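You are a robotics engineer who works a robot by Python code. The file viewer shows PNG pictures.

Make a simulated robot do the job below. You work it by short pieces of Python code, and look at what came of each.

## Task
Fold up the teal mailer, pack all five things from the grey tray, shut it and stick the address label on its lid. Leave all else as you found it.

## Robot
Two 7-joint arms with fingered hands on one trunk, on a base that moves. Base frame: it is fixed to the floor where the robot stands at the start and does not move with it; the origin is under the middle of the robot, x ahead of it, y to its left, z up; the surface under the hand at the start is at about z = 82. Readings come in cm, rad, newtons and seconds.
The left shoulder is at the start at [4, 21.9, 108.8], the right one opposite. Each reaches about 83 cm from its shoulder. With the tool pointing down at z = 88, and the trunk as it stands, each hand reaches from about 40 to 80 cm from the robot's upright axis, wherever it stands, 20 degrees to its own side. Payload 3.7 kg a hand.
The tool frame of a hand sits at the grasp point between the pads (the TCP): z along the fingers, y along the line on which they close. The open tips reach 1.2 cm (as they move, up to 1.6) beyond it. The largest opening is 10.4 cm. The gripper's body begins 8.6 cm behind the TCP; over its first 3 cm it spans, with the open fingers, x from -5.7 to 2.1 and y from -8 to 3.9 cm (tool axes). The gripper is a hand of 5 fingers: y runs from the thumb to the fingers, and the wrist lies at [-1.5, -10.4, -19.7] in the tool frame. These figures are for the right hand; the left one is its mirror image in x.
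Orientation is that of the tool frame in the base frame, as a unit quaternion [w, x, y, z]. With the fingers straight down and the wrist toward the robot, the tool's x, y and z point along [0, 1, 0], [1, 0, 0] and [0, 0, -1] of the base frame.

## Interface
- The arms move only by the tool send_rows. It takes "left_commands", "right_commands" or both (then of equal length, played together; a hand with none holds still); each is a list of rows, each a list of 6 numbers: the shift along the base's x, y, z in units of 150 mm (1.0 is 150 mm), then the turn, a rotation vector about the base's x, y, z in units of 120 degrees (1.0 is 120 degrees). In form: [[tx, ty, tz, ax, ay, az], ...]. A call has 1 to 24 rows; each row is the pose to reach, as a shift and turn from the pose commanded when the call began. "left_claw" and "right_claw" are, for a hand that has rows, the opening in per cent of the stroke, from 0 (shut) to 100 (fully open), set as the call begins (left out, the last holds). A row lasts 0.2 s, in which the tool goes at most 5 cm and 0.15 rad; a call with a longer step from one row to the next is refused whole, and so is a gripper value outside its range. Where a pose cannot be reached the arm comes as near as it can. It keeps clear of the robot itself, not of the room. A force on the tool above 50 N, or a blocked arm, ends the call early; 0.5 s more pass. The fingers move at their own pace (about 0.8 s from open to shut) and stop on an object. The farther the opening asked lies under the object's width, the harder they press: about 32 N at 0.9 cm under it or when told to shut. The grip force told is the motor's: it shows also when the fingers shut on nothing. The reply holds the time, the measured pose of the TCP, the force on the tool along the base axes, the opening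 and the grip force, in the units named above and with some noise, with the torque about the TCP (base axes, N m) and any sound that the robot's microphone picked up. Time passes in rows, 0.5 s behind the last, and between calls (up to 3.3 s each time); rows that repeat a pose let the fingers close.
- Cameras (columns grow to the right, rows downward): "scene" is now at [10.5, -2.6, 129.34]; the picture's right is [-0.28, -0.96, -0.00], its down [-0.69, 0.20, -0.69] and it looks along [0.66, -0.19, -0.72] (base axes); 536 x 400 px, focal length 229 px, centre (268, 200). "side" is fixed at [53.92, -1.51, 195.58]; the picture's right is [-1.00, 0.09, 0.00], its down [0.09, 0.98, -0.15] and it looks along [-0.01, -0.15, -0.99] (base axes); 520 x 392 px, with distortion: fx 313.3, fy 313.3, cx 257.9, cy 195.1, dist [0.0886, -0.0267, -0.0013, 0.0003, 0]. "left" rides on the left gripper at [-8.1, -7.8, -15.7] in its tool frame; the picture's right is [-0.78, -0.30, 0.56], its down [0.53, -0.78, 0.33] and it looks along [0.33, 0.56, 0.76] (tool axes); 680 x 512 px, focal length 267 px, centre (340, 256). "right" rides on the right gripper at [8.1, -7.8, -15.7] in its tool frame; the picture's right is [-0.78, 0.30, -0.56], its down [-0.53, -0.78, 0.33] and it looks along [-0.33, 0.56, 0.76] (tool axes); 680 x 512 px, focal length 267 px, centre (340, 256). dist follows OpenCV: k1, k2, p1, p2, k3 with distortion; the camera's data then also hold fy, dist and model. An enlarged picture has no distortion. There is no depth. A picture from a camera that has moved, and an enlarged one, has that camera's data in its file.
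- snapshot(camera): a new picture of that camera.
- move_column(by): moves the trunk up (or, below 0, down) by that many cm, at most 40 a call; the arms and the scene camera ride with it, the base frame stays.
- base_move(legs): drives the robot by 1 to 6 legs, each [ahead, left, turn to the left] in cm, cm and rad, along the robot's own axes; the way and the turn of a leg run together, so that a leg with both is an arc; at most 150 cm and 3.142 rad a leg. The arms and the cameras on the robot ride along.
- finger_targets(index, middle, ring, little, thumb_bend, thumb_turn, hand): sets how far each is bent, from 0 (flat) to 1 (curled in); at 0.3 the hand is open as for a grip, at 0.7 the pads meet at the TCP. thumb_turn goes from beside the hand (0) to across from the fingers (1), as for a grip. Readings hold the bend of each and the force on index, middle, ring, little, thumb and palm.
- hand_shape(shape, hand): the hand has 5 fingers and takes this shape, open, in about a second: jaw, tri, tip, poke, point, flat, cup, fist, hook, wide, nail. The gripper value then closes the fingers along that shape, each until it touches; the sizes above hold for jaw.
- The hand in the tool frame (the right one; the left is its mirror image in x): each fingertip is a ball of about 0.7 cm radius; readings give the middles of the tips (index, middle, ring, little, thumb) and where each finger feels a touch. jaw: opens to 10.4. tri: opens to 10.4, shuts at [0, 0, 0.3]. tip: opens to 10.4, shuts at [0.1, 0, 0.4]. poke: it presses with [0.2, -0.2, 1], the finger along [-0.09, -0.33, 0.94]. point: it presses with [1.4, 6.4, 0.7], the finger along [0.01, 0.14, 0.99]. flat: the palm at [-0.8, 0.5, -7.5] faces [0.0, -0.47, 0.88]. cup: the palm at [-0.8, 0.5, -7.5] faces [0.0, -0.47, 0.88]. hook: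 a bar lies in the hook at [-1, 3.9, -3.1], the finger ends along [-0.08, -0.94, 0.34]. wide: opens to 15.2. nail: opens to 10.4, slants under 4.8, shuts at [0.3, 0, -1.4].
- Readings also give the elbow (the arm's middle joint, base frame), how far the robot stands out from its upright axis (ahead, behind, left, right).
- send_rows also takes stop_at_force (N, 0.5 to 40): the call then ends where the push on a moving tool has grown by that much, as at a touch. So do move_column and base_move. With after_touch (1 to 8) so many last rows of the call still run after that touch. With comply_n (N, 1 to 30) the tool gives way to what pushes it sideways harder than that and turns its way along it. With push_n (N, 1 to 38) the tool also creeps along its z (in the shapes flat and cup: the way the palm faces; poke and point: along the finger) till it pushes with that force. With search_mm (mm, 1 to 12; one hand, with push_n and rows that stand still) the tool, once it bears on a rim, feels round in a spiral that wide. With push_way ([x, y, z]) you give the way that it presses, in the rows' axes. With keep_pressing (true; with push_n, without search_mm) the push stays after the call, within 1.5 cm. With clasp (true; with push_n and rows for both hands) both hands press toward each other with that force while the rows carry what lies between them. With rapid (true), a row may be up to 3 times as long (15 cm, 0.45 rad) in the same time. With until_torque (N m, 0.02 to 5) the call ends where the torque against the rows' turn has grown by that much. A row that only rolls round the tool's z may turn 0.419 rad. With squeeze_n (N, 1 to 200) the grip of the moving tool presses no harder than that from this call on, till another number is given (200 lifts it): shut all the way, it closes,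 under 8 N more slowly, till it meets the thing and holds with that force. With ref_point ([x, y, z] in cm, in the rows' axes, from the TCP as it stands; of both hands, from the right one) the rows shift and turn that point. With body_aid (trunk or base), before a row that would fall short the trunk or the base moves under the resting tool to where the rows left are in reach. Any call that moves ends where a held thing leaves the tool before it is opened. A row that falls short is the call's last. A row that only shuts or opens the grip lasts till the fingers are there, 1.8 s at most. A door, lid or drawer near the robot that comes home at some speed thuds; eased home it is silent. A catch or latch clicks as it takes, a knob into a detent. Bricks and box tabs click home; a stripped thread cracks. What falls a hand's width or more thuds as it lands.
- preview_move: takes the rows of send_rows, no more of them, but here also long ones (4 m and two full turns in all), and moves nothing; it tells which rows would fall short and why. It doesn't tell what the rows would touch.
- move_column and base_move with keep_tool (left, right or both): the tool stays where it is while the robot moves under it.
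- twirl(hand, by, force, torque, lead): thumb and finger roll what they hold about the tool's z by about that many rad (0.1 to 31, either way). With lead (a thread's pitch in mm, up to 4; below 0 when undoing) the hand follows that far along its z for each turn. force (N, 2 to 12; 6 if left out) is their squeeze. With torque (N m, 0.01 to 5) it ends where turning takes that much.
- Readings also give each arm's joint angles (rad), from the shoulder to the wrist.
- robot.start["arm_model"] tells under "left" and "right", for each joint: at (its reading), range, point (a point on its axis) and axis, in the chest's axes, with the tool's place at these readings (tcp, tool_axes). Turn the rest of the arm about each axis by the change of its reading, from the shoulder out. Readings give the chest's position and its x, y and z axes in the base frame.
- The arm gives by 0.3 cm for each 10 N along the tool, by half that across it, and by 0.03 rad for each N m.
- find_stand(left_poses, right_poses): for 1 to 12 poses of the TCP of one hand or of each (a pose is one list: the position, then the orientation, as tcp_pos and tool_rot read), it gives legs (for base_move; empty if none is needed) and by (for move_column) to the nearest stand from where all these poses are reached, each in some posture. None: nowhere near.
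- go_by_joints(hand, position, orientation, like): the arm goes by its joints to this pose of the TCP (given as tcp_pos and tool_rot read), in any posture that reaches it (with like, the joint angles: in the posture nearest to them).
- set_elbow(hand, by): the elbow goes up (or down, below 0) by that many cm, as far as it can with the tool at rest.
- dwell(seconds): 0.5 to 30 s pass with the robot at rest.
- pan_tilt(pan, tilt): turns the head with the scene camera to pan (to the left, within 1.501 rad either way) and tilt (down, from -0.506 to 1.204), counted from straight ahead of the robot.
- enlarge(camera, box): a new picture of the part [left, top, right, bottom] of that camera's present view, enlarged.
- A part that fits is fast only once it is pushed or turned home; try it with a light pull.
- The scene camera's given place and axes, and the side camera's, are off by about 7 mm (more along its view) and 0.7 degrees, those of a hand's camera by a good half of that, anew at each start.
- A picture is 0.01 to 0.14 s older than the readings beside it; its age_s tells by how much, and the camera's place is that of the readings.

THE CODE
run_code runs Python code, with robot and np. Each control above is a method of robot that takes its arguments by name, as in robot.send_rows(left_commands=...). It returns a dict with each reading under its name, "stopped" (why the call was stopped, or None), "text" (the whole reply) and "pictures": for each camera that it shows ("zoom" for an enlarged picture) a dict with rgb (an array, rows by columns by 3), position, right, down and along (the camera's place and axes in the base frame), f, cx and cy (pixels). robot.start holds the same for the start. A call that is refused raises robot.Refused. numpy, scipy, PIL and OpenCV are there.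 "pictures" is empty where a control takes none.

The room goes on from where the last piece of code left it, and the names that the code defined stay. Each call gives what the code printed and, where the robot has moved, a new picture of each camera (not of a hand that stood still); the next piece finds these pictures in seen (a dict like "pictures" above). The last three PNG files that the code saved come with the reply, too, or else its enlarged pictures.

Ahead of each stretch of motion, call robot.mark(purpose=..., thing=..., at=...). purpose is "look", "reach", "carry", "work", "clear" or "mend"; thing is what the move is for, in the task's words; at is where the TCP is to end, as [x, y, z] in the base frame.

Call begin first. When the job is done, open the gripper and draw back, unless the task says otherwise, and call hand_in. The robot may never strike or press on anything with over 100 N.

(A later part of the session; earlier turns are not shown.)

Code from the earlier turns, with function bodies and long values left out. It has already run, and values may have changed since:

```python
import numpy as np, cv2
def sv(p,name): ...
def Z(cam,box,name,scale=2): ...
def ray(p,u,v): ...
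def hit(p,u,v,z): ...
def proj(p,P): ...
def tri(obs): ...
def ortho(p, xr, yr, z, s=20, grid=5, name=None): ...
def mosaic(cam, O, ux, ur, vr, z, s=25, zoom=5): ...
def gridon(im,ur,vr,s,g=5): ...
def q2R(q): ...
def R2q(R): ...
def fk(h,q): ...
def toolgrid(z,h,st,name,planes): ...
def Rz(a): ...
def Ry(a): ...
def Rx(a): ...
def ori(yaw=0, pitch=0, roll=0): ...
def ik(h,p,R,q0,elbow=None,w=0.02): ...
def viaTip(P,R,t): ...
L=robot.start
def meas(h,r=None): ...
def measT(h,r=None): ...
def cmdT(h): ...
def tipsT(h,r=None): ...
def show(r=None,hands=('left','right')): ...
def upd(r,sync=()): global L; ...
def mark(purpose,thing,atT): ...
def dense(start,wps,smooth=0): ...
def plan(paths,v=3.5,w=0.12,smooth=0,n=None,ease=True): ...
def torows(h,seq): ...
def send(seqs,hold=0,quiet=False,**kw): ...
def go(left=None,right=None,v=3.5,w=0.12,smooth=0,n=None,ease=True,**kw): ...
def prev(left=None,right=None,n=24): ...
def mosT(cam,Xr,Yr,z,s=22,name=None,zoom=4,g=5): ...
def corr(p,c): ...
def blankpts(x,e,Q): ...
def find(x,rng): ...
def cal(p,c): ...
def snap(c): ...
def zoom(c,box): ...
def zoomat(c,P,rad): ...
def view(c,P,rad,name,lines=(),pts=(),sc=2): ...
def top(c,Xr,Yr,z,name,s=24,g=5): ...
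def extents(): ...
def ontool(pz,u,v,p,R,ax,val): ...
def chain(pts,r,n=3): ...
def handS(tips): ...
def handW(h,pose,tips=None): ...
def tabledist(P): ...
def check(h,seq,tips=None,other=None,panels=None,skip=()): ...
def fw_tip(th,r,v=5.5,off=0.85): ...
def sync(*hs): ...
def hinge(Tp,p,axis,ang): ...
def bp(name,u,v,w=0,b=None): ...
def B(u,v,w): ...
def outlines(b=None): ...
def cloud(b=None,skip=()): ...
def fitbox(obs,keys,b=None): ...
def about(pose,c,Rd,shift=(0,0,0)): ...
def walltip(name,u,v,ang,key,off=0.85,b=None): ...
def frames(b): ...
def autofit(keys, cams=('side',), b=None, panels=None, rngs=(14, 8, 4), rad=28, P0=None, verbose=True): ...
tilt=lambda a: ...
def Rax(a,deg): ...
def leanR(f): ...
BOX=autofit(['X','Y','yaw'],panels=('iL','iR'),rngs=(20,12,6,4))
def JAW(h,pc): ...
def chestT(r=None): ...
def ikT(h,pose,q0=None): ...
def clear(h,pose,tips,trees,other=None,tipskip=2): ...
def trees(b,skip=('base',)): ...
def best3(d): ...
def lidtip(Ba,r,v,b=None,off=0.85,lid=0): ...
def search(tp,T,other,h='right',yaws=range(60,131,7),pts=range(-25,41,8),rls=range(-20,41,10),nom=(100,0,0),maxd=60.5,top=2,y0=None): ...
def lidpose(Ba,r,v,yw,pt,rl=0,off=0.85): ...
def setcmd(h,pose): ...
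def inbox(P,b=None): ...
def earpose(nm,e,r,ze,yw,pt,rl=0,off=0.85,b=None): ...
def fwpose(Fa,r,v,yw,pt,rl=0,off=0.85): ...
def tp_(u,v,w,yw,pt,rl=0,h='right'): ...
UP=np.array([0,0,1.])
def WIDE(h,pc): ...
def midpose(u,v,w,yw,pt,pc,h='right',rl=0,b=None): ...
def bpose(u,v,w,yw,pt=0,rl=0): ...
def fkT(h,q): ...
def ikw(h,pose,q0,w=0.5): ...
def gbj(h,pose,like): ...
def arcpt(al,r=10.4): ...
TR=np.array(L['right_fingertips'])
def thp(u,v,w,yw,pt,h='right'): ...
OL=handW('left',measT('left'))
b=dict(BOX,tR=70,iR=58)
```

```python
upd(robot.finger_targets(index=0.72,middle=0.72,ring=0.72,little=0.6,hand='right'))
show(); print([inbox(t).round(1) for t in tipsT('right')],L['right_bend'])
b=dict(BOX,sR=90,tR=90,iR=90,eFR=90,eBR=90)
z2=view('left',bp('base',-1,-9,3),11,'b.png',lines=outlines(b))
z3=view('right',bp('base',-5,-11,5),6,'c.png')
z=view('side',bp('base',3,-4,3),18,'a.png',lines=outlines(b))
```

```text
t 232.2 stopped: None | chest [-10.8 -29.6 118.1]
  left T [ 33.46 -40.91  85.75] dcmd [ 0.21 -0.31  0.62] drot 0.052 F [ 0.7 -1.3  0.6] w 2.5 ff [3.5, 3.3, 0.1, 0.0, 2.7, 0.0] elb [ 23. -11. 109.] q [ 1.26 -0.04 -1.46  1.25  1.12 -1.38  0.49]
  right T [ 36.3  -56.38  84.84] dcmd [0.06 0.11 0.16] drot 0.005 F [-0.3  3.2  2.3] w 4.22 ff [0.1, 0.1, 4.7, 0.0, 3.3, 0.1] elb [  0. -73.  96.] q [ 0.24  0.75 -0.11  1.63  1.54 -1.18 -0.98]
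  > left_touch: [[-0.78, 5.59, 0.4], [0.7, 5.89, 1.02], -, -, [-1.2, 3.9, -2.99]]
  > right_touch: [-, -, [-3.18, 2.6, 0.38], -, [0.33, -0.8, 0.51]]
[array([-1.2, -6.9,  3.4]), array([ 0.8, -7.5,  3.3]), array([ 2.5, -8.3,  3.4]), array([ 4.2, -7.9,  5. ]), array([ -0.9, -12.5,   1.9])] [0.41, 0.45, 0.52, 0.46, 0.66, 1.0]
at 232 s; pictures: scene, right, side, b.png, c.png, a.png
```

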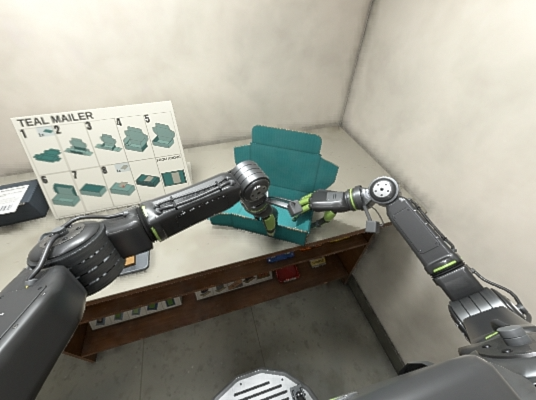

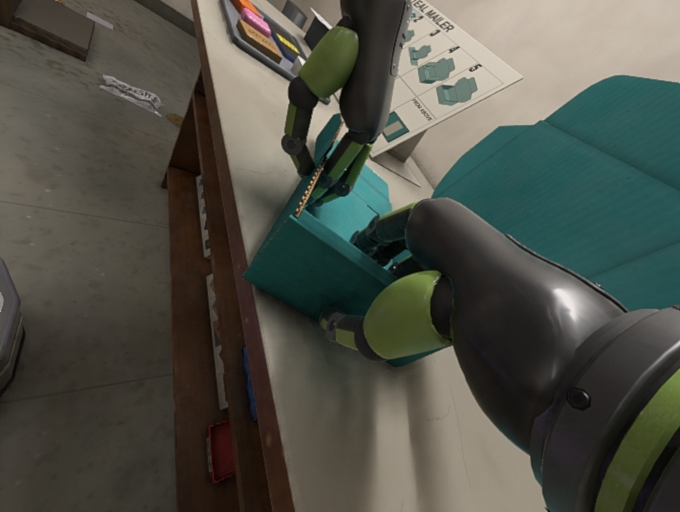

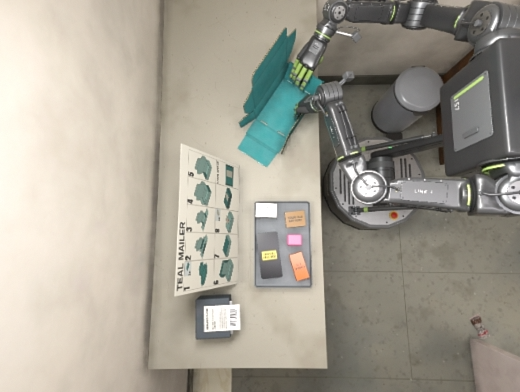

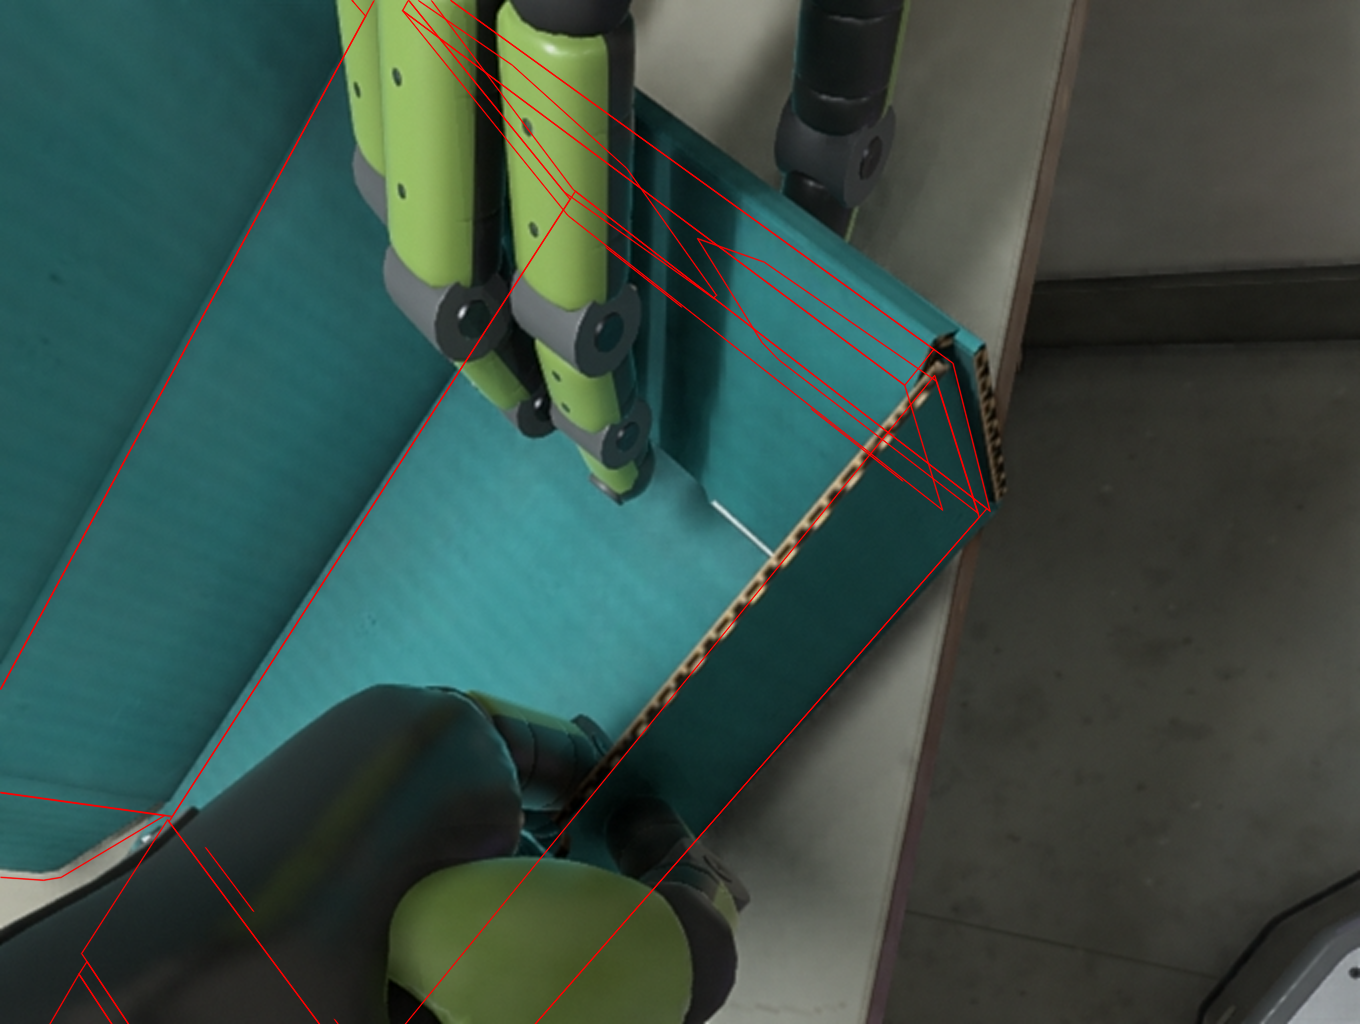

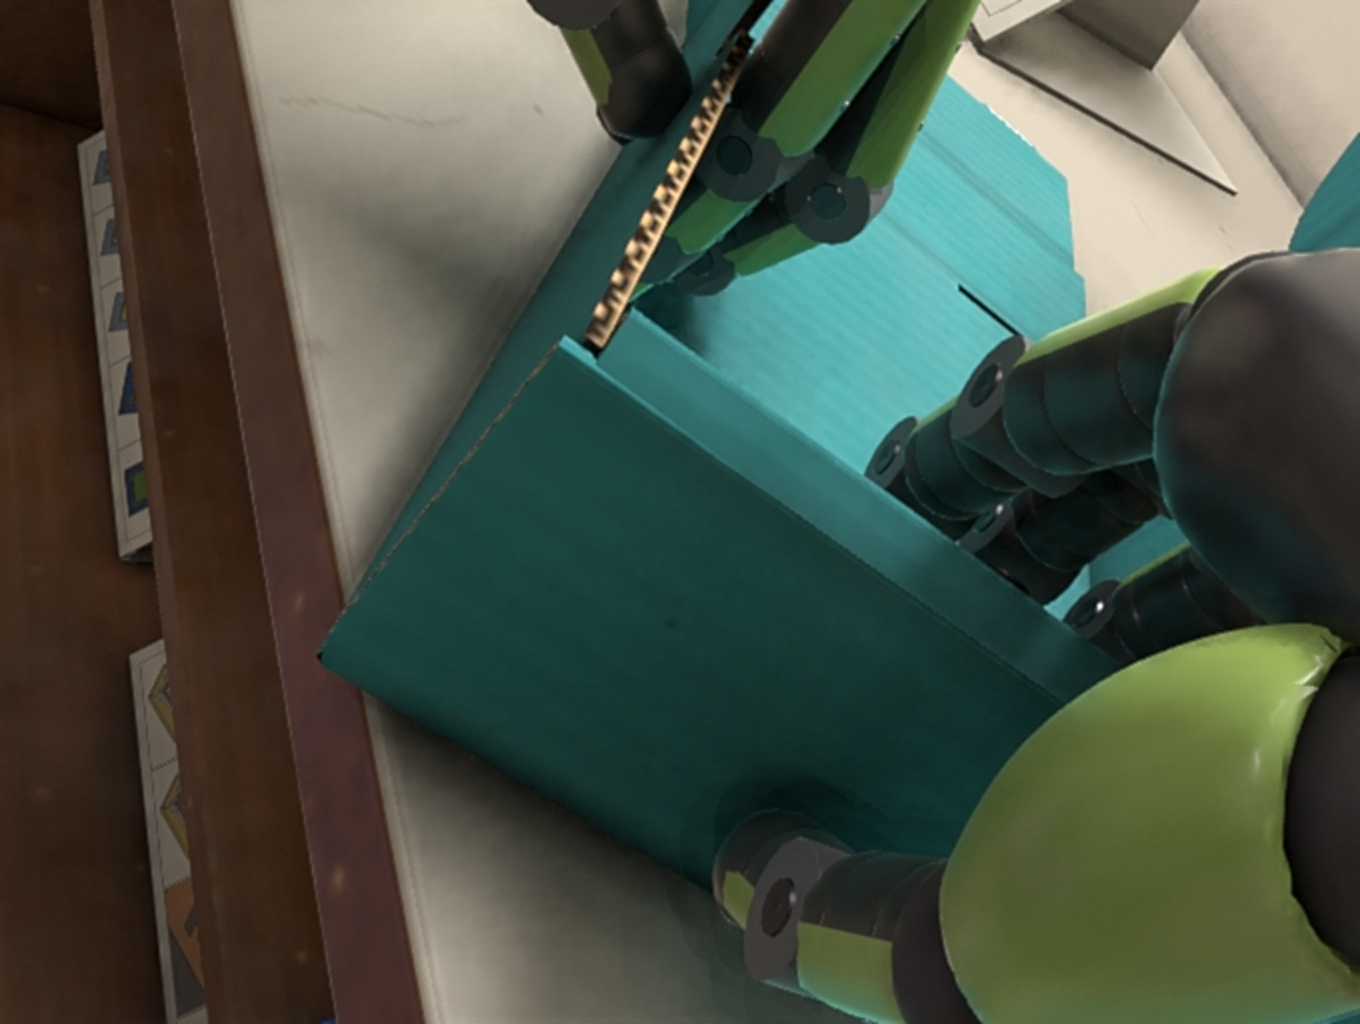

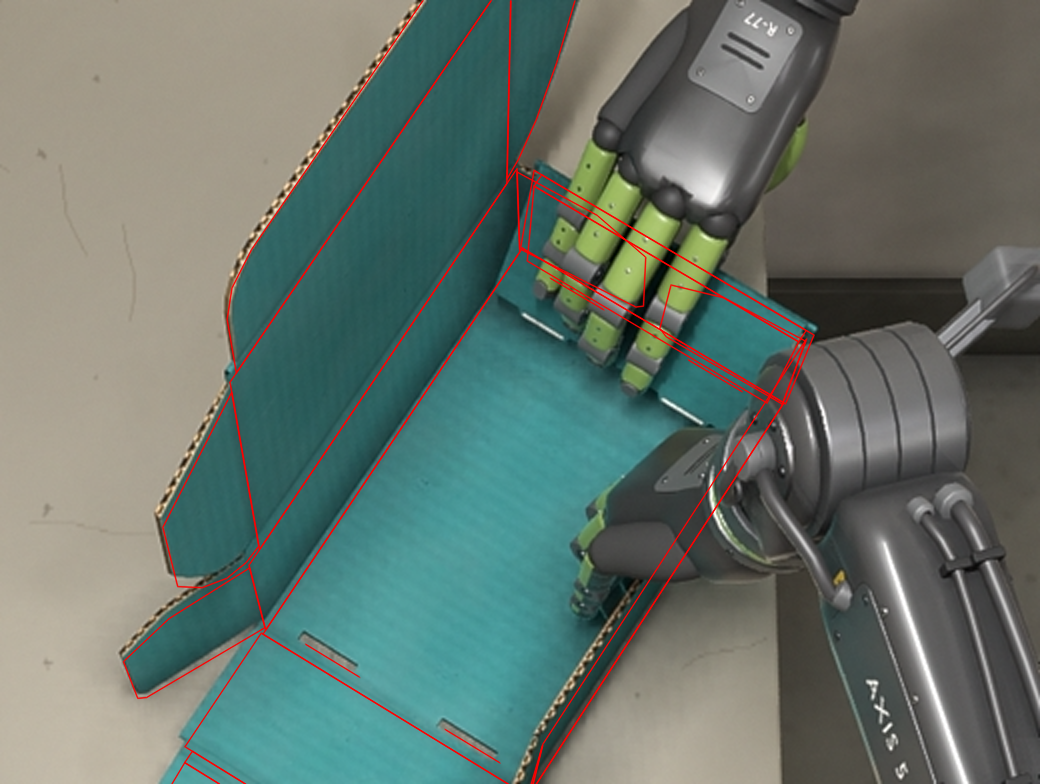

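```python
b=autofit(['X','Y','yaw','B'],cams=('side',),b=BOX,rngs=(10,6,4),panels=('iL','dL','dR','tuck','eBL'),rad=28,P0=B(3,0,3))
b=fitbox([(z2,940,338,'tR',-6.85,-18.36),(z3,636,312,'tR',-6.85,-18.36),(z2,980,348,'sR',-7.25,-17.72),(z3,563,340,'sR',-7.25,-17.72),(z3,322,657,'base',-7.25,-11.28),(z2,1003,497,'base',-7.25,-11.28),(z,498,297,'iR',6.54,-24.4)],['sR','tR','iR','X','Y'],dict(b,tR=60,iR=88))
z4=view('side',bp('base',7,-11,6,b),4,'a.png')
z5=view('scene',bp('base',7,-11,6,b),6,'b.png')
```

```text
{'X': 42.97, 'Y': -47.4, 'yaw': -33.0, 'B': 83.2} [95] med res 0.26
{'sR': 89.27, 'tR': 41.11, 'iR': 99.74, 'X': 42.66, 'Y': -47.45} res [0.13 0.12 0.08 0.06 0.21 0.13 0.18]
at 232 s; pictures: a.png, b.png
```

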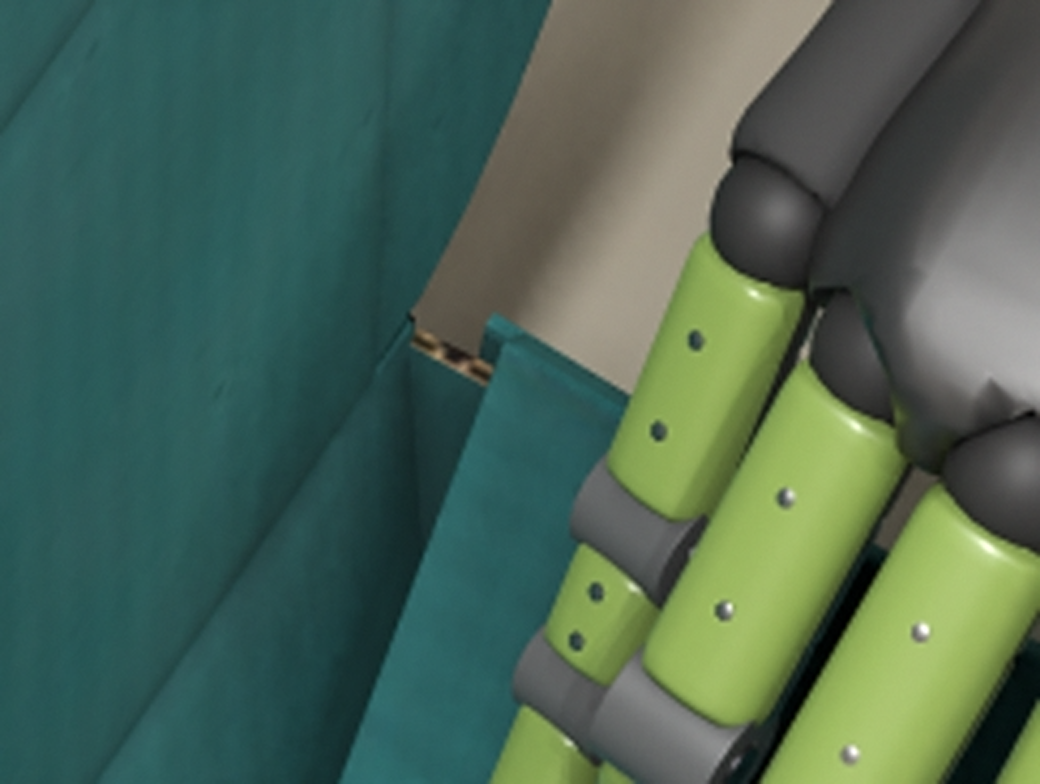

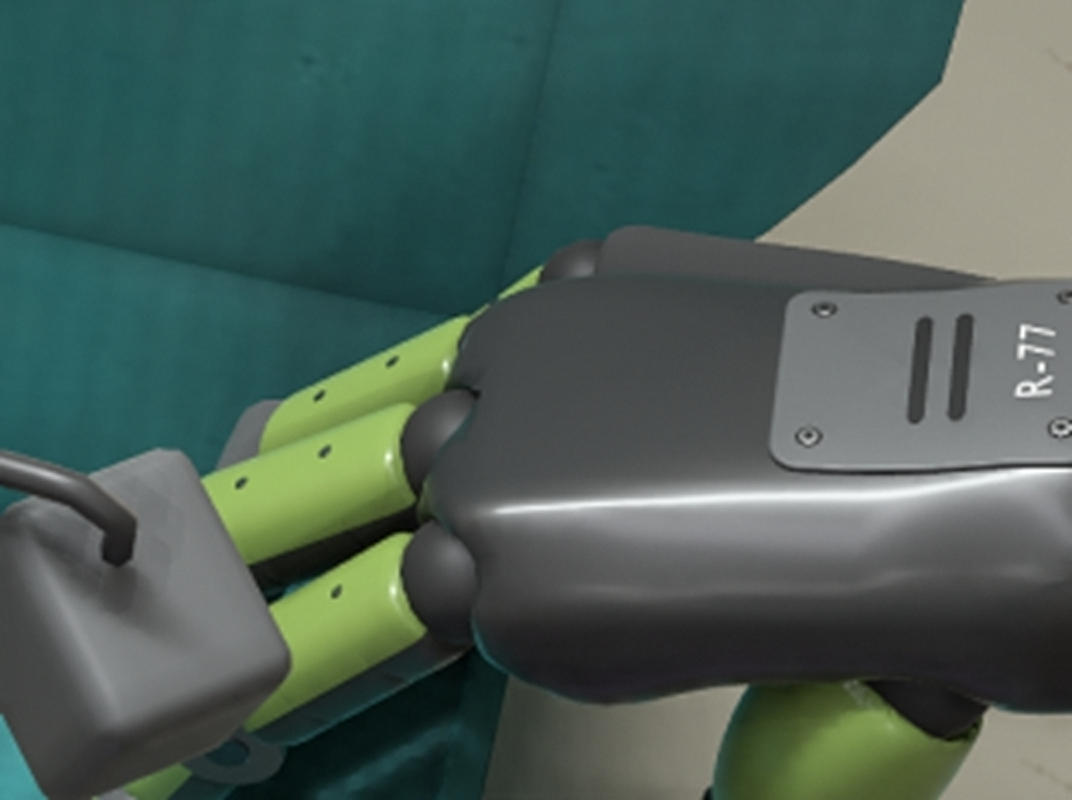

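```python
BOX.update(X=42.82,Y=-47.42,yaw=-33.0,B=82,lid=3); ub,vb=Rz(BOX['yaw'])[:,0],Rz(BOX['yaw'])[:,1]
TR=np.array([[0.6,5.3,0.4],[-1.1,5.3,0.4],[-3.2,5.3,0.1],[-4.4,5.25,-1.5],[0.6,-0.89,0.33]])
def fp(k,u,v,w,yw,pt,rl=0,h='right',tips=None): 
    tips=TR if tips is None else tips; return viaTip(bp('base',u,v,w),ori(BOX['yaw']+yw,pt,rl),tips[k]*([1,1,1] if h=='right' else [-1,1,1]))
S0_=-11.28
rel=[thp(-1.0,-12.3,3.9,90,26),fp(1,0.5,S0_+3.9,8.9,90,28),fp(1,0.5,S0_+0,10.4,88,22),fp(1,0.5,S0_-4,9.8,84,12),fp(1,1.0,S0_-7.2,9.5,78,2)]
beh=[fp(0,10.5,-18.3,10,76,-4),fp(0,11,-15.5,10,84,-4),fp(0,10.2,-12.4,10,92,-4)]
push=[fp(0,7.0,-12.4,10,92,-4)]
OL=handW('left',measT('left')); bb=dict(BOX,sR=40,tR=18,iR=48,eFR=80,eBR=85); Tq=trees(bb,()); q=None
for p in plan({'right':rel+beh+push},v=3,w=0.11,smooth=1)['right']:
    q,e,pts,mg=ikT('right',p,q); P,r,_=handW('right',p,TR); print(inbox(p[0]+p[1]@TR[0]).round(1),best3(clear('right',p,TR,Tq,OL,tipskip=0)),'%.2f %.2f'%(e,mg),'minY %.1f'%(P[:,1]-r).min())
prev(right=rel+beh+push)
```

```text
[-1.2 -6.3  4.9] iR -0.8, eFR -0.5, sR 0.2 0.00 0.89 minY -77.2
[-1.1 -6.9  7.3] iR -0.6, eFR -0.3, tR 1.1 0.00 0.87 minY -78.6
[-1.2 -8.5  9.4] iR -0.7, tR 1.9, eFR 2.0 0.00 0.81 minY -79.7
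[ -1.2 -10.9  10.2] iR 0.3, tR 2.5, sR 3.1 0.00 0.76 minY -80.8
[ -1.2 -13.1  10.1] iR 0.4, tR 3.7, dR 3.9 0.00 0.71 minY -81.2
[ -1.2 -15.2   9.8] iR -0.4, dR 4.0, tR 4.5 0.00 0.67 minY -81.4
[ -0.9 -16.7   9.6] iR 0.8, tR 4.2, dR 4.4 0.00 0.63 minY -81.1
[ -0.1 -18.1   9.5] iR 2.1, tR 4.3, dR 4.6 0.00 0.63 minY -81.0
[  2.7 -18.2   9.7] iR 2.2, dR 3.0, tR 4.5 0.00 0.74 minY -82.2
[  5.6 -18.2   9.8] iR 2.3, dR 2.3, tR 4.6 0.00 0.87 minY -83.3
[  8.4 -18.3   9.9] dR 2.3, iR 2.8, tR 5.0 0.00 0.84 minY -84.4
[ 10.6 -17.6  10. ] dR 2.2, iR 4.0, tR 5.9 0.00 0.80 minY -85.0
[ 10.9 -15.6  10. ] dR 1.0, iR 3.5, lid 5.1 0.00 0.76 minY -84.3
[ 10.4 -13.3  10. ] dR -0.1, lid 2.9, iR 3.2 0.00 0.72 minY -82.8
[  8.3 -12.4  10. ] dR -0.7, lid 1.3, iR 2.0 0.00 0.74 minY -81.1
[  7.  -12.4  10. ] dR -0.8, lid 0.9, iR 1.5 0.00 0.76 minY -80.4
every row is in reach
right fingertips at the last pose, as now bent (base frame): [[35.4, -65.9, 92.2], [36.7, -67.6, 92.3], [37.6, -69.2, 92.8], [39.6, -69.4, 94.0], [32.3, -70.7, 92.9]]
at 232 s; pictures: scene, side
```

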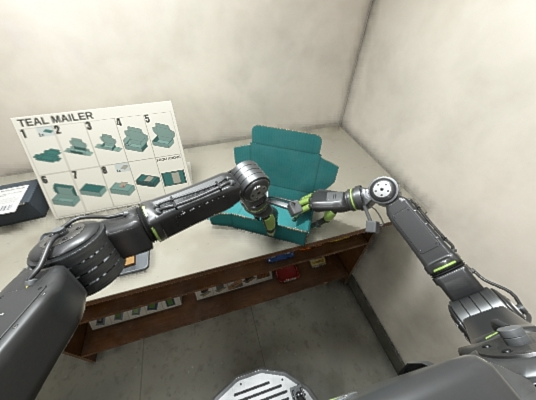

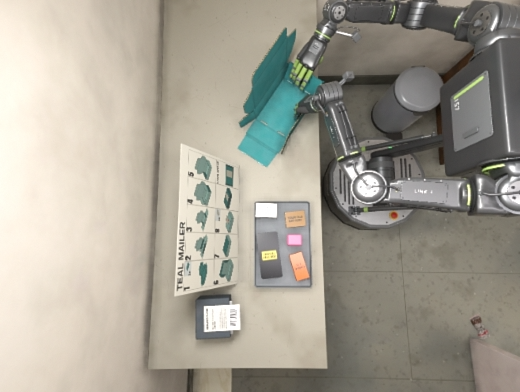

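```python
W45=WIDE('right',45)
def fq(k,u,v,w,yw,pt): return fp(k,u,v,w,yw,pt,tips=W45)
rel=[fq(1,0.5,S0_+4.3,6.6,90,22),fq(1,0.5,S0_+3.4,9.1,90,26),fq(1,0.5,S0_+0,10.4,88,22),fq(1,0.5,S0_-4,9.8,84,12),fq(1,1.0,S0_-7.2,9.5,78,2)]
beh=[fq(0,11.3,-18.3,10,76,-4),fq(0,12,-15.5,10,84,-4),fq(0,11.5,-12.4,10,92,-4)]
push=[fq(0,7.2,-12.4,10,92,-4)]
sync('left'); lp=(cmdT('left')[0]-0.45*UP,cmdT('left')[1])
s=plan({'right':rel+beh},v=3,w=0.11,smooth=1); n=len(s['right']); s['left']=[lp]*n
o=[]
for p in s['right']:
    P,r,_=handW('right',p,W45); c=clear('right',p,W45,Tq,OL,tipskip=0); o.append([c['dR'],c['other'],c['table'],(P[:,1]-r).min()])
o=np.array(o); print(o.min(0).round(1)); assert o[:,3].min()>-87 and o[:,0].min()>0.2
mark('mend','teal mailer: set the back wall upright so its ear drops',push[0][0])
send(s,right_claw=45)
z=view('side',bp('base',3,-4,3),20,'a.png',lines=outlines(bb))
```

```text
[  0.6   5.3   1.7 -84.7]
t 236.1 stopped: None | chest [-10.8 -29.6 118.1]
  left T [ 33.5  -40.81  85.68] dcmd [0.04 0.09 0.38] drot 0.009 F [ 0.2 -0.6  6.7] w 2.5 ff [3.0, 5.9, 0.1, 0.1, 3.1, 0.1] elb [ 23. -11. 109.] q [ 1.27 -0.04 -1.49  1.26  1.13 -1.36  0.5 ]
  right T [ 43.93 -67.83  92.94] dcmd [-0.18  0.09  0.1 ] drot 0.005 F [ 0.2 -0.4  0. ] w 6.75 ff [0.1, 0.0, 0.1, 0.0, 0.0, 0.1] elb [ 12. -73. 106.] q [ 0.93  0.77 -0.42  1.11  1.34 -1.6  -1.  ]
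  > left_touch: [[-0.75, 5.41, 0.37], [0.7, 5.77, 0.96], -, -, [-1.17, 3.95, -2.98]]
  > left joints allow a turn about the tool's z of: [1.047, -1.047]
  > right joints allow a turn about the tool's z of: [2.269, -0.698]
at 236 s; pictures: scene, right, side, a.png
```

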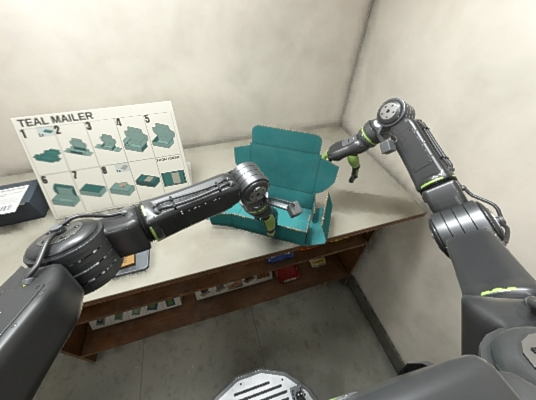

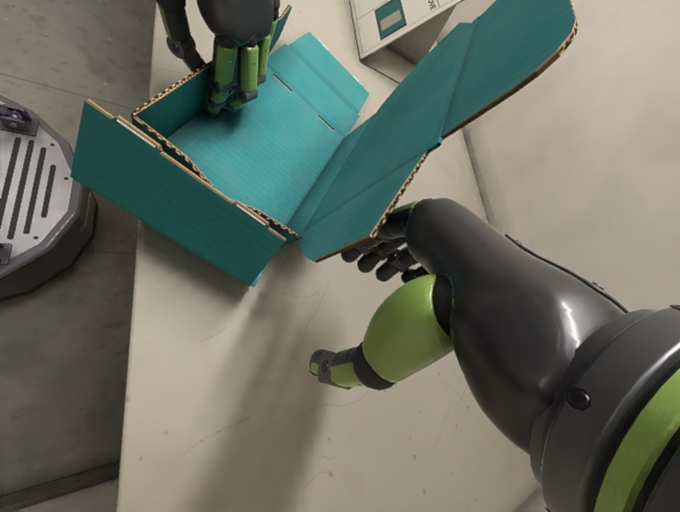

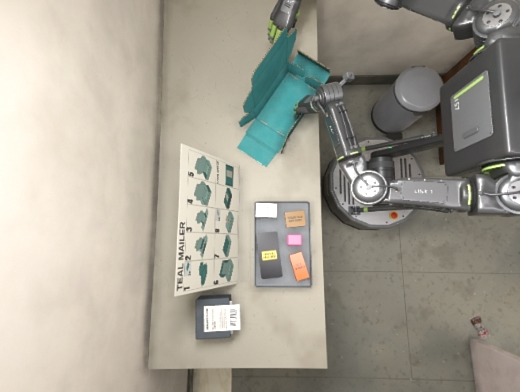

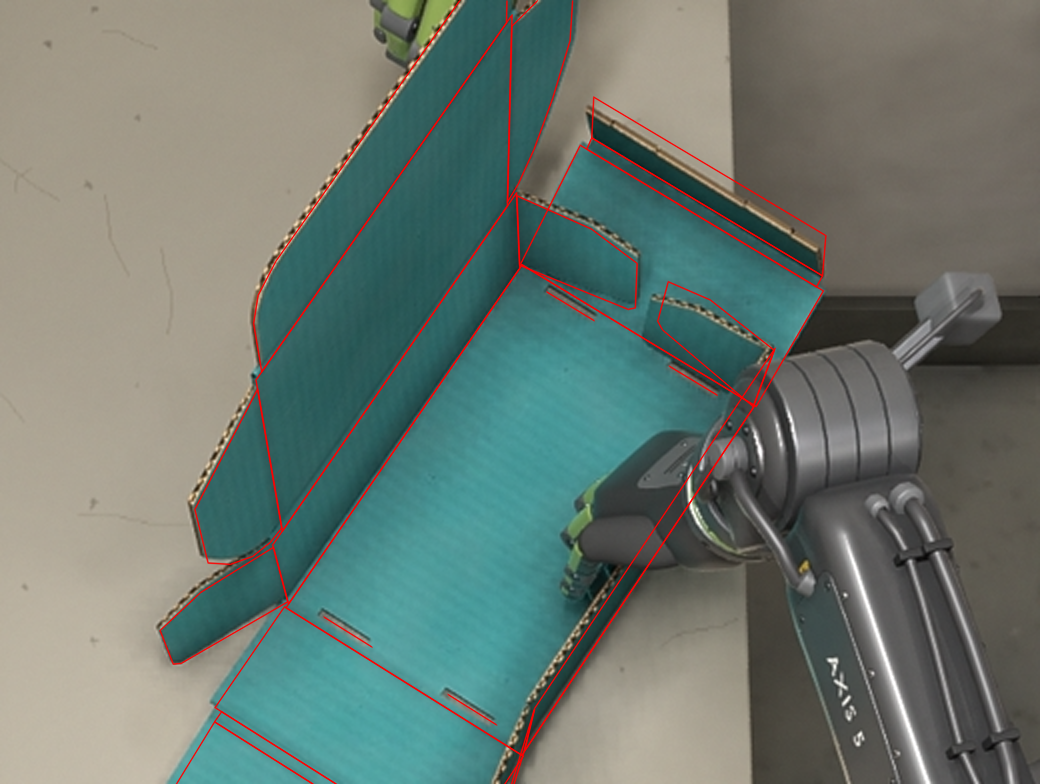

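```python
BOX.update(sR=40,tR=18,iR=54,eFR=88,eBR=85,F=92)
go(right=[fq(0,7.0,-12.4,10,92,-4)],v=1.3,hold=1)
b=autofit(['X','Y','yaw','B','lid'],cams=('side','scene'),b=dict(BOX,B=91,lid=5),rngs=(12,8,4),panels=('iL','dL','tuck','eBL'),rad=28,P0=B(3,0,6))
z=view('side',bp('base',3,-4,3),20,'a.png',lines=outlines(b))
z2=view('right',bp('base',5,-11,5),9,'b.png',lines=outlines(b))
```

```text
t 237.8 stopped: None | chest [-10.8 -29.6 118.1]
  left T [ 33.46 -40.78  85.67] dcmd [0.01 0.12 0.37] drot 0.010 F [-1.5  1.5  7.2] w 2.44 ff [2.3, 5.9, 0.0, 0.0, 4.2, 0.0] elb [ 23. -11. 109.] q [ 1.27 -0.04 -1.49  1.26  1.13 -1.36  0.5 ]
  right T [ 40.15 -65.42  92.89] dcmd [-0.18  0.04  0.05] drot 0.007 F [ 1.9 -1.4  0.6] w 6.79 ff [3.0, 0.0, 0.0, 0.0, 0.1, 0.1] elb [  9. -74. 104.] q [ 0.77  0.84 -0.36  1.38  1.39 -1.58 -0.85]
  > left_touch: [[-0.76, 5.41, 0.45], [0.65, 5.79, 1.0], -, -, [-1.18, 3.78, -2.92]]
  > right_touch: [[1.11, 4.03, 0.54], -, -, -, -]
  > right joints allow a turn about the tool's z of: [2.094, -1.92]
{'X': 42.77, 'Y': -47.51, 'yaw': -34.2, 'B': 92.72, 'lid': 5.67} [77, 40] med res 0.24
at 238 s; pictures: scene, right, side, a.png, b.png
```

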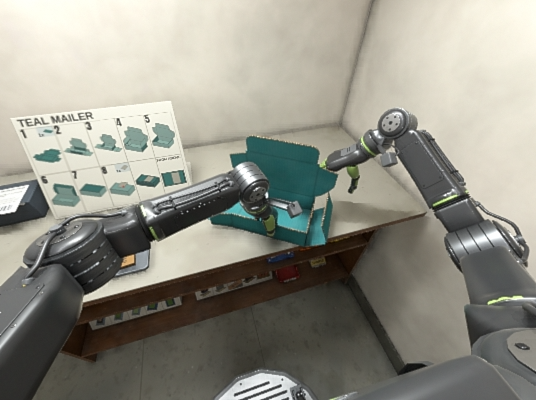

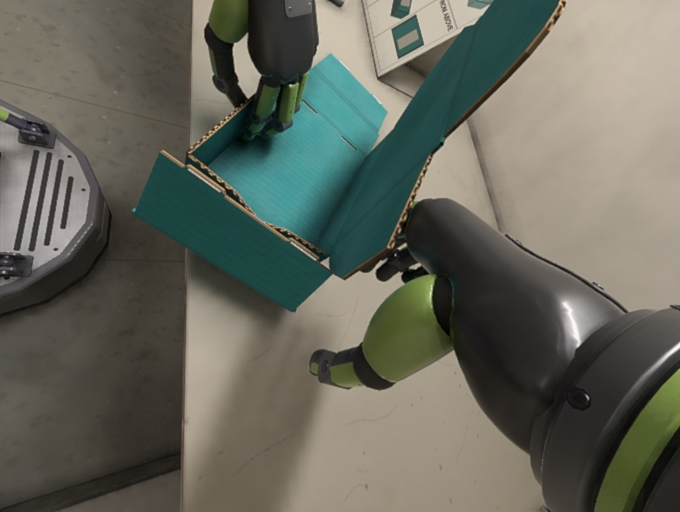

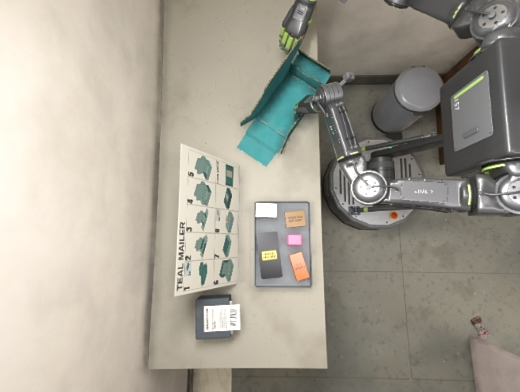

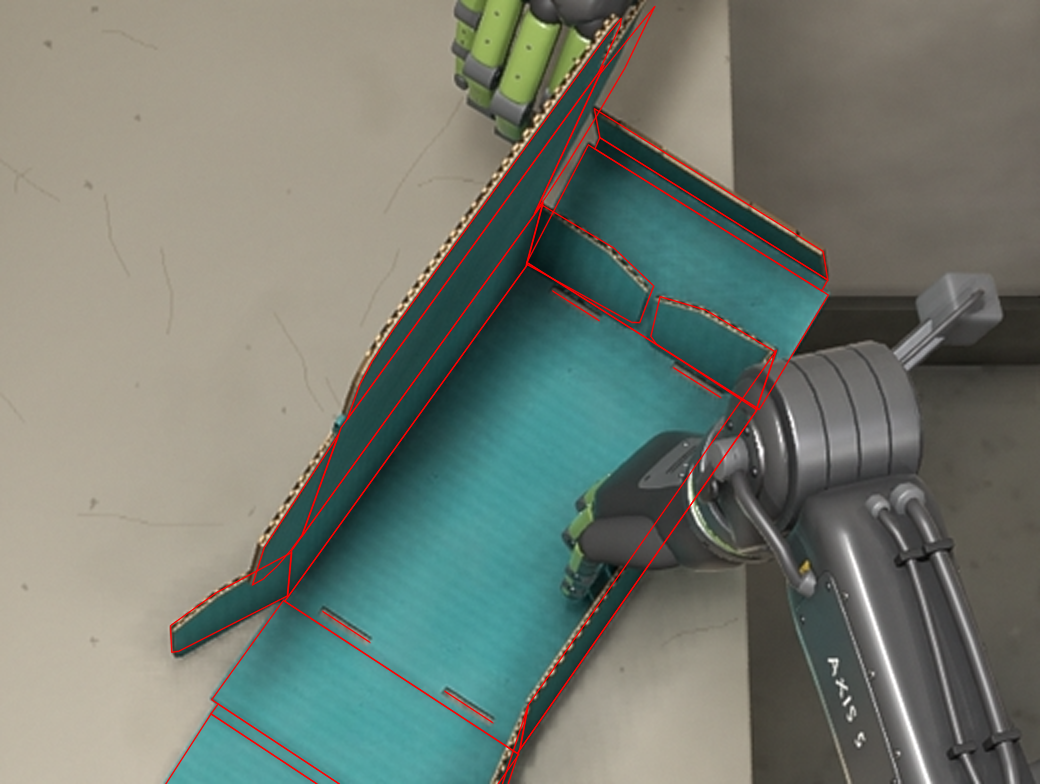

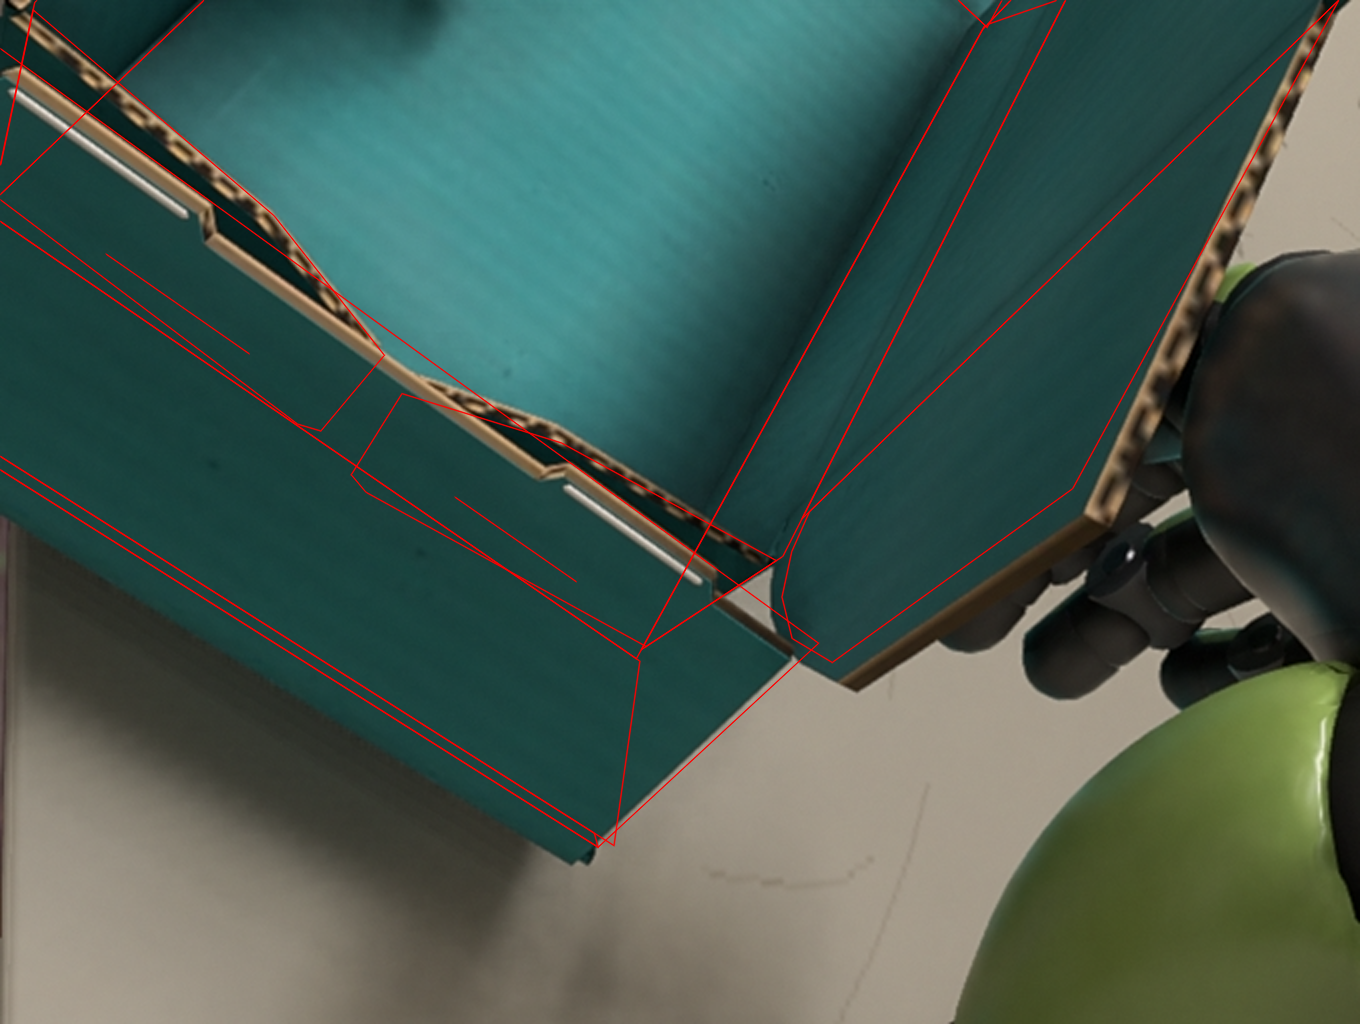

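```python
BOX.update(X=42.77,Y=-47.51,yaw=-34.1); ub,vb=Rz(BOX['yaw'])[:,0],Rz(BOX['yaw'])[:,1]
go(right=[fq(0,10.3,-12.6,10,90,-4),fq(0,10.8,-15.5,10,84,-4),fq(0,9.8,-18.3,10,77,-4)],v=2.0,w=0.1,smooth=1)
b=autofit(['X','Y','yaw','B','lid'],cams=('side','scene'),b=dict(BOX,B=89,lid=3),rngs=(12,8,4),panels=('iL','dL','dR','tuck','eBL'),rad=28,P0=B(3,0,6))
z=view('side',bp('base',3,-4,3),20,'a.png',lines=outlines(b))
z2=view('right',bp('base',5,-11,6),10,'b.png',lines=outlines(b))
```

```text
t 239.6 stopped: None | chest [-10.8 -29.5 118.1]
  left T [ 33.46 -40.78  85.67] dcmd [0.01 0.12 0.37] drot 0.010 F [-1.3  0.1  6.4] w 2.44 ff [2.7, 6.1, 0.0, 0.0, 4.0, 0.0] elb [ 23. -11. 109.] q [ 1.27 -0.04 -1.49  1.26  1.13 -1.36  0.5 ]
  right T [ 37.76 -71.32  93.1 ] dcmd [-0.27  0.07  0.26] drot 0.004 F [-1.   0.2 -0.4] w 6.75 ff [0.1, 0.1, 0.0, 0.0, 0.0, 0.1] elb [  4. -78. 104.] q [ 0.61  0.99 -0.24  1.47  1.38 -1.48 -0.67]
  > left_touch: [[-0.76, 5.39, 0.37], [0.62, 5.8, 1.03], -, -, [-1.25, 3.82, -2.9]]
  > right joints allow a turn about the tool's z of: [1.92, -2.094]
{'X': 42.81, 'Y': -47.52, 'yaw': -34.1, 'B': 90.72, 'lid': 6.27} [76, 51] med res 0.25
at 240 s; pictures: scene, right, side, a.png, b.png
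```

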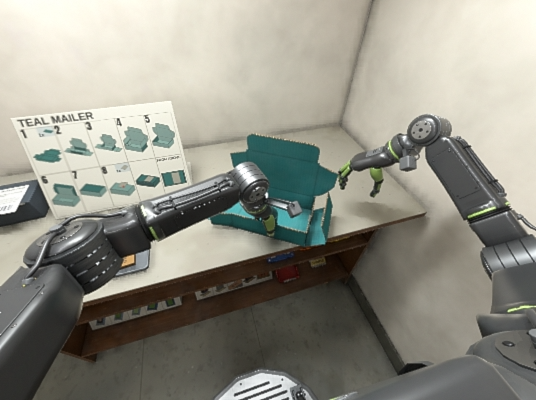

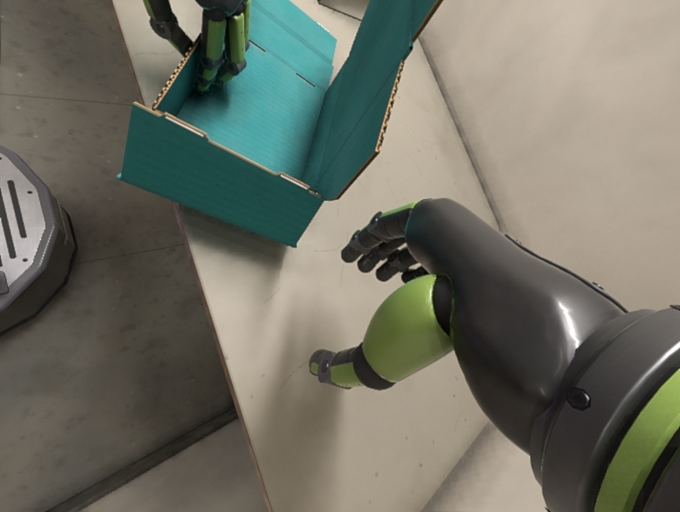

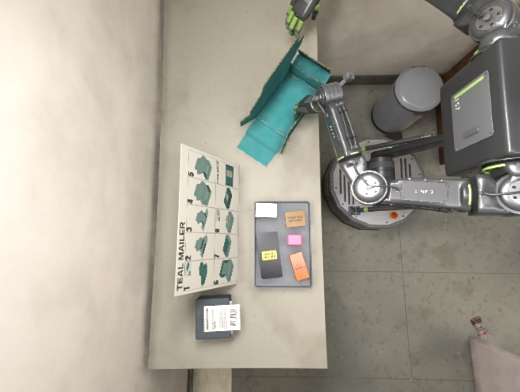

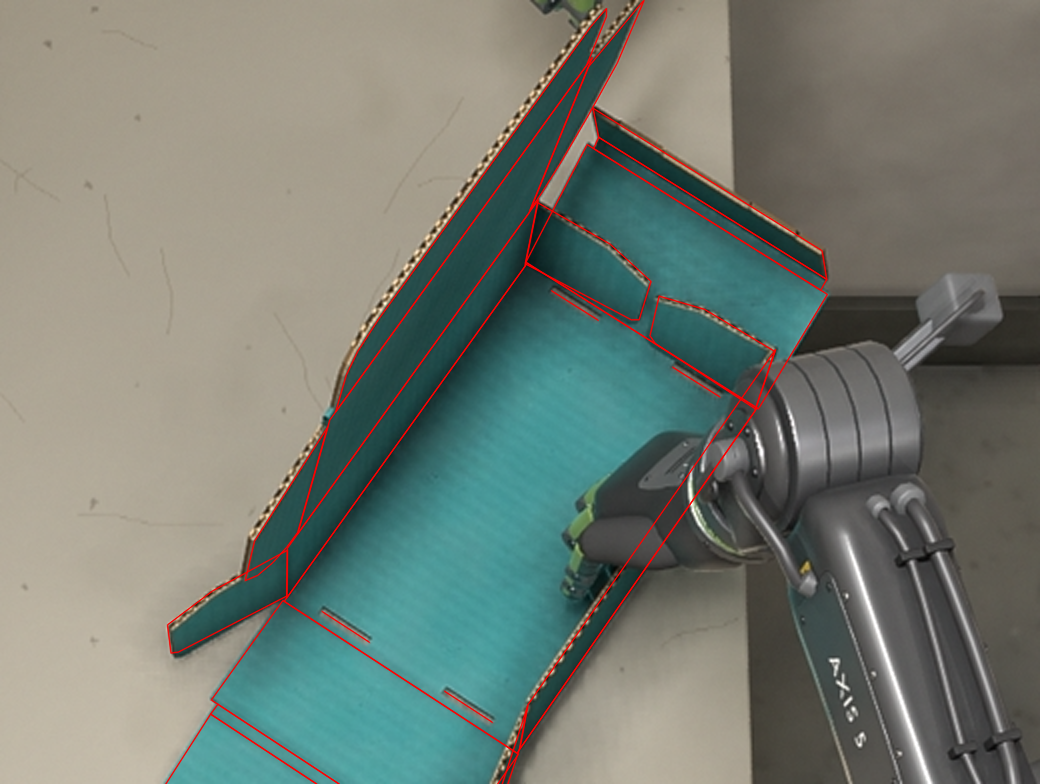

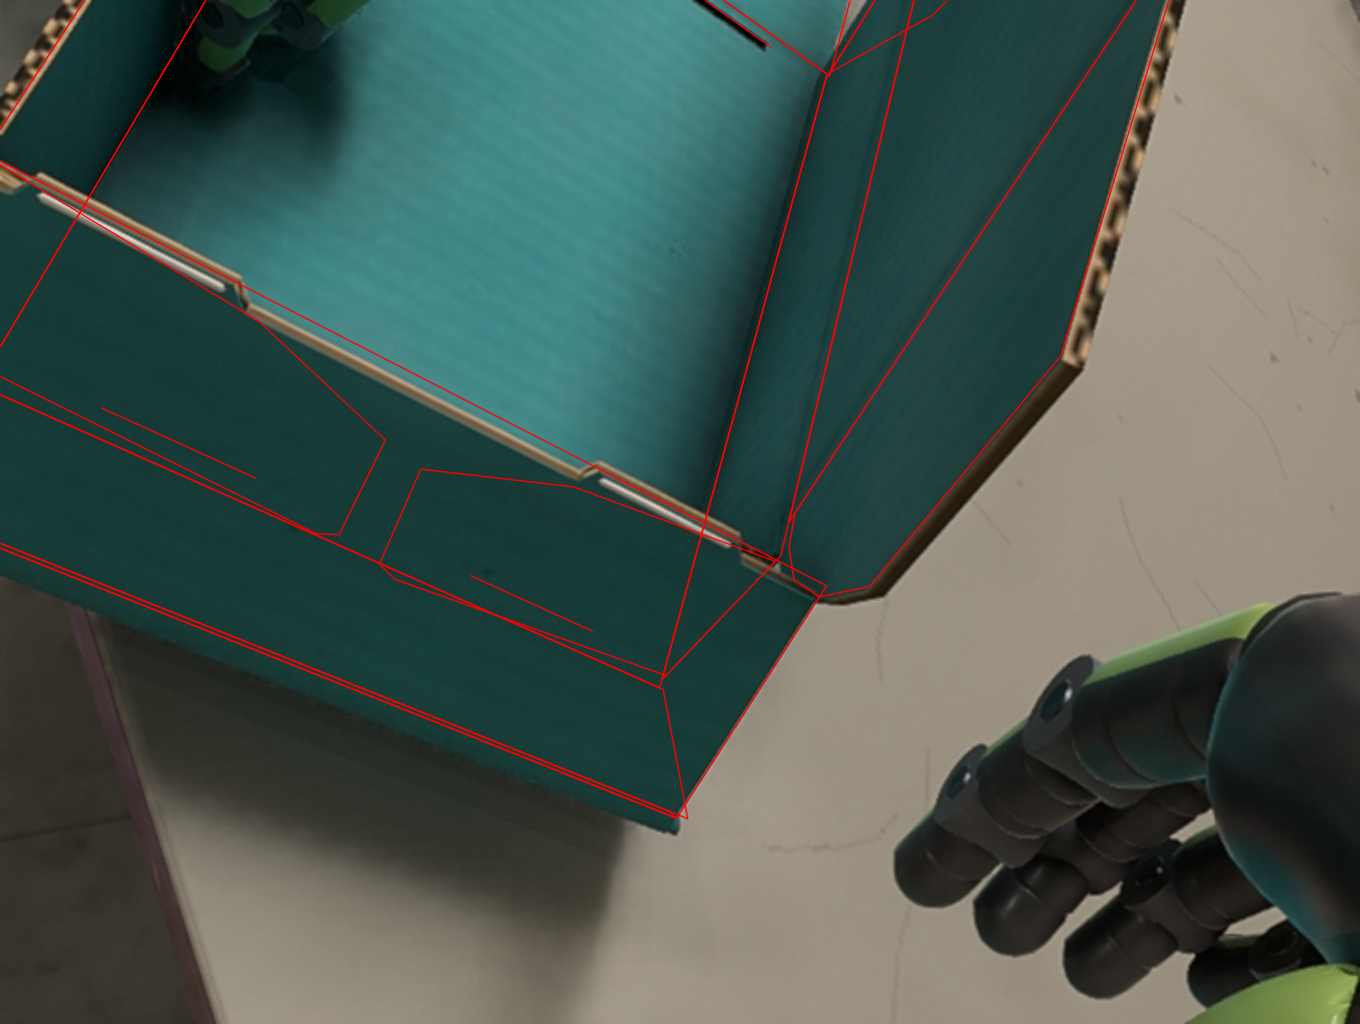

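```python
BOX.update(b); Tq=trees(BOX,()); OL=handW('left',measT('left'))
nud=[fq(0,0.5,-18.6,12.3,84,-4),fq(0,-1.0,-16,12.6,90,-4),fq(0,-0.9,-12.8,12.6,90,-4),fq(0,1.0,-12.8,12.6,90,-4),fq(0,-0.6,-14.5,12.6,90,-2),fq(0,-1.2,-18,11.8,88,4),fq(1,-0.2,-17.6,9.2,88,14)]
s=plan({'right':nud},v=2.0,w=0.1,smooth=0.25)
for p in s['right']:
    P,r,_=handW('right',p,W45); print(inbox(p[0]+p[1]@W45[0]).round(1),best3(clear('right',p,W45,Tq,OL,tipskip=0)),'minY %.1f'%(P[:,1]-r).min())
print(L['right_fingertips'])
```

```text
[  8.7 -18.3  10.3] dR 2.3, iR 3.5, tR 5.4 minY -83.7
[  6.8 -18.4  10.7] dR 1.3, iR 3.2, tR 5.6 minY -82.8
[  4.9 -18.5  11.2] dR 1.2, iR 3.4, tR 6.0 minY -82.0
[  3.  -18.5  11.7] dR 1.4, iR 3.6, tR 6.5 minY -81.2
[  1.1 -18.6  12.2] dR 2.0, iR 3.9, tR 7.0 minY -80.3
[ -0.2 -17.3  12.4] dR 1.2, iR 3.0, lid 6.2 minY -79.0
[ -1.  -15.6  12.6] dR 0.8, iR 1.9, lid 4.6 minY -77.4
[ -0.9 -13.7  12.6] dR 0.7, iR 1.6, lid 2.8 minY -75.9
[  0.2 -12.8  12.6] dR -0.5, lid 1.6, iR 1.9 minY -75.7
[  0.1 -13.7  12.6] dR -0.3, iR 1.6, lid 2.5 minY -76.8
[ -0.7 -15.2  12.4] dR 0.6, iR 1.5, lid 4.4 minY -78.2
[ -1.  -16.9  12. ] dR 1.7, iR 2.4, lid 6.4 minY -80.1
[ -1.4 -17.9  11.2] dR 2.9, iR 2.9, tR 5.9 minY -81.7
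[ -1.7 -17.7   9.9] iR 2.2, dR 3.3, tR 4.5 minY -82.7
[ -1.9 -17.6   9.3] iR 1.9, dR 3.5, tR 3.9 minY -83.0
[[0.56, 4.02, 0.42], [-1.12, 4.22, 0.41], [-2.73, 4.15, 0.12], [-4.27, 4.23, -1.37], [0.04, -4.26, 0.31]]
at 240 s; pictures: none, as the robot has not moved
```

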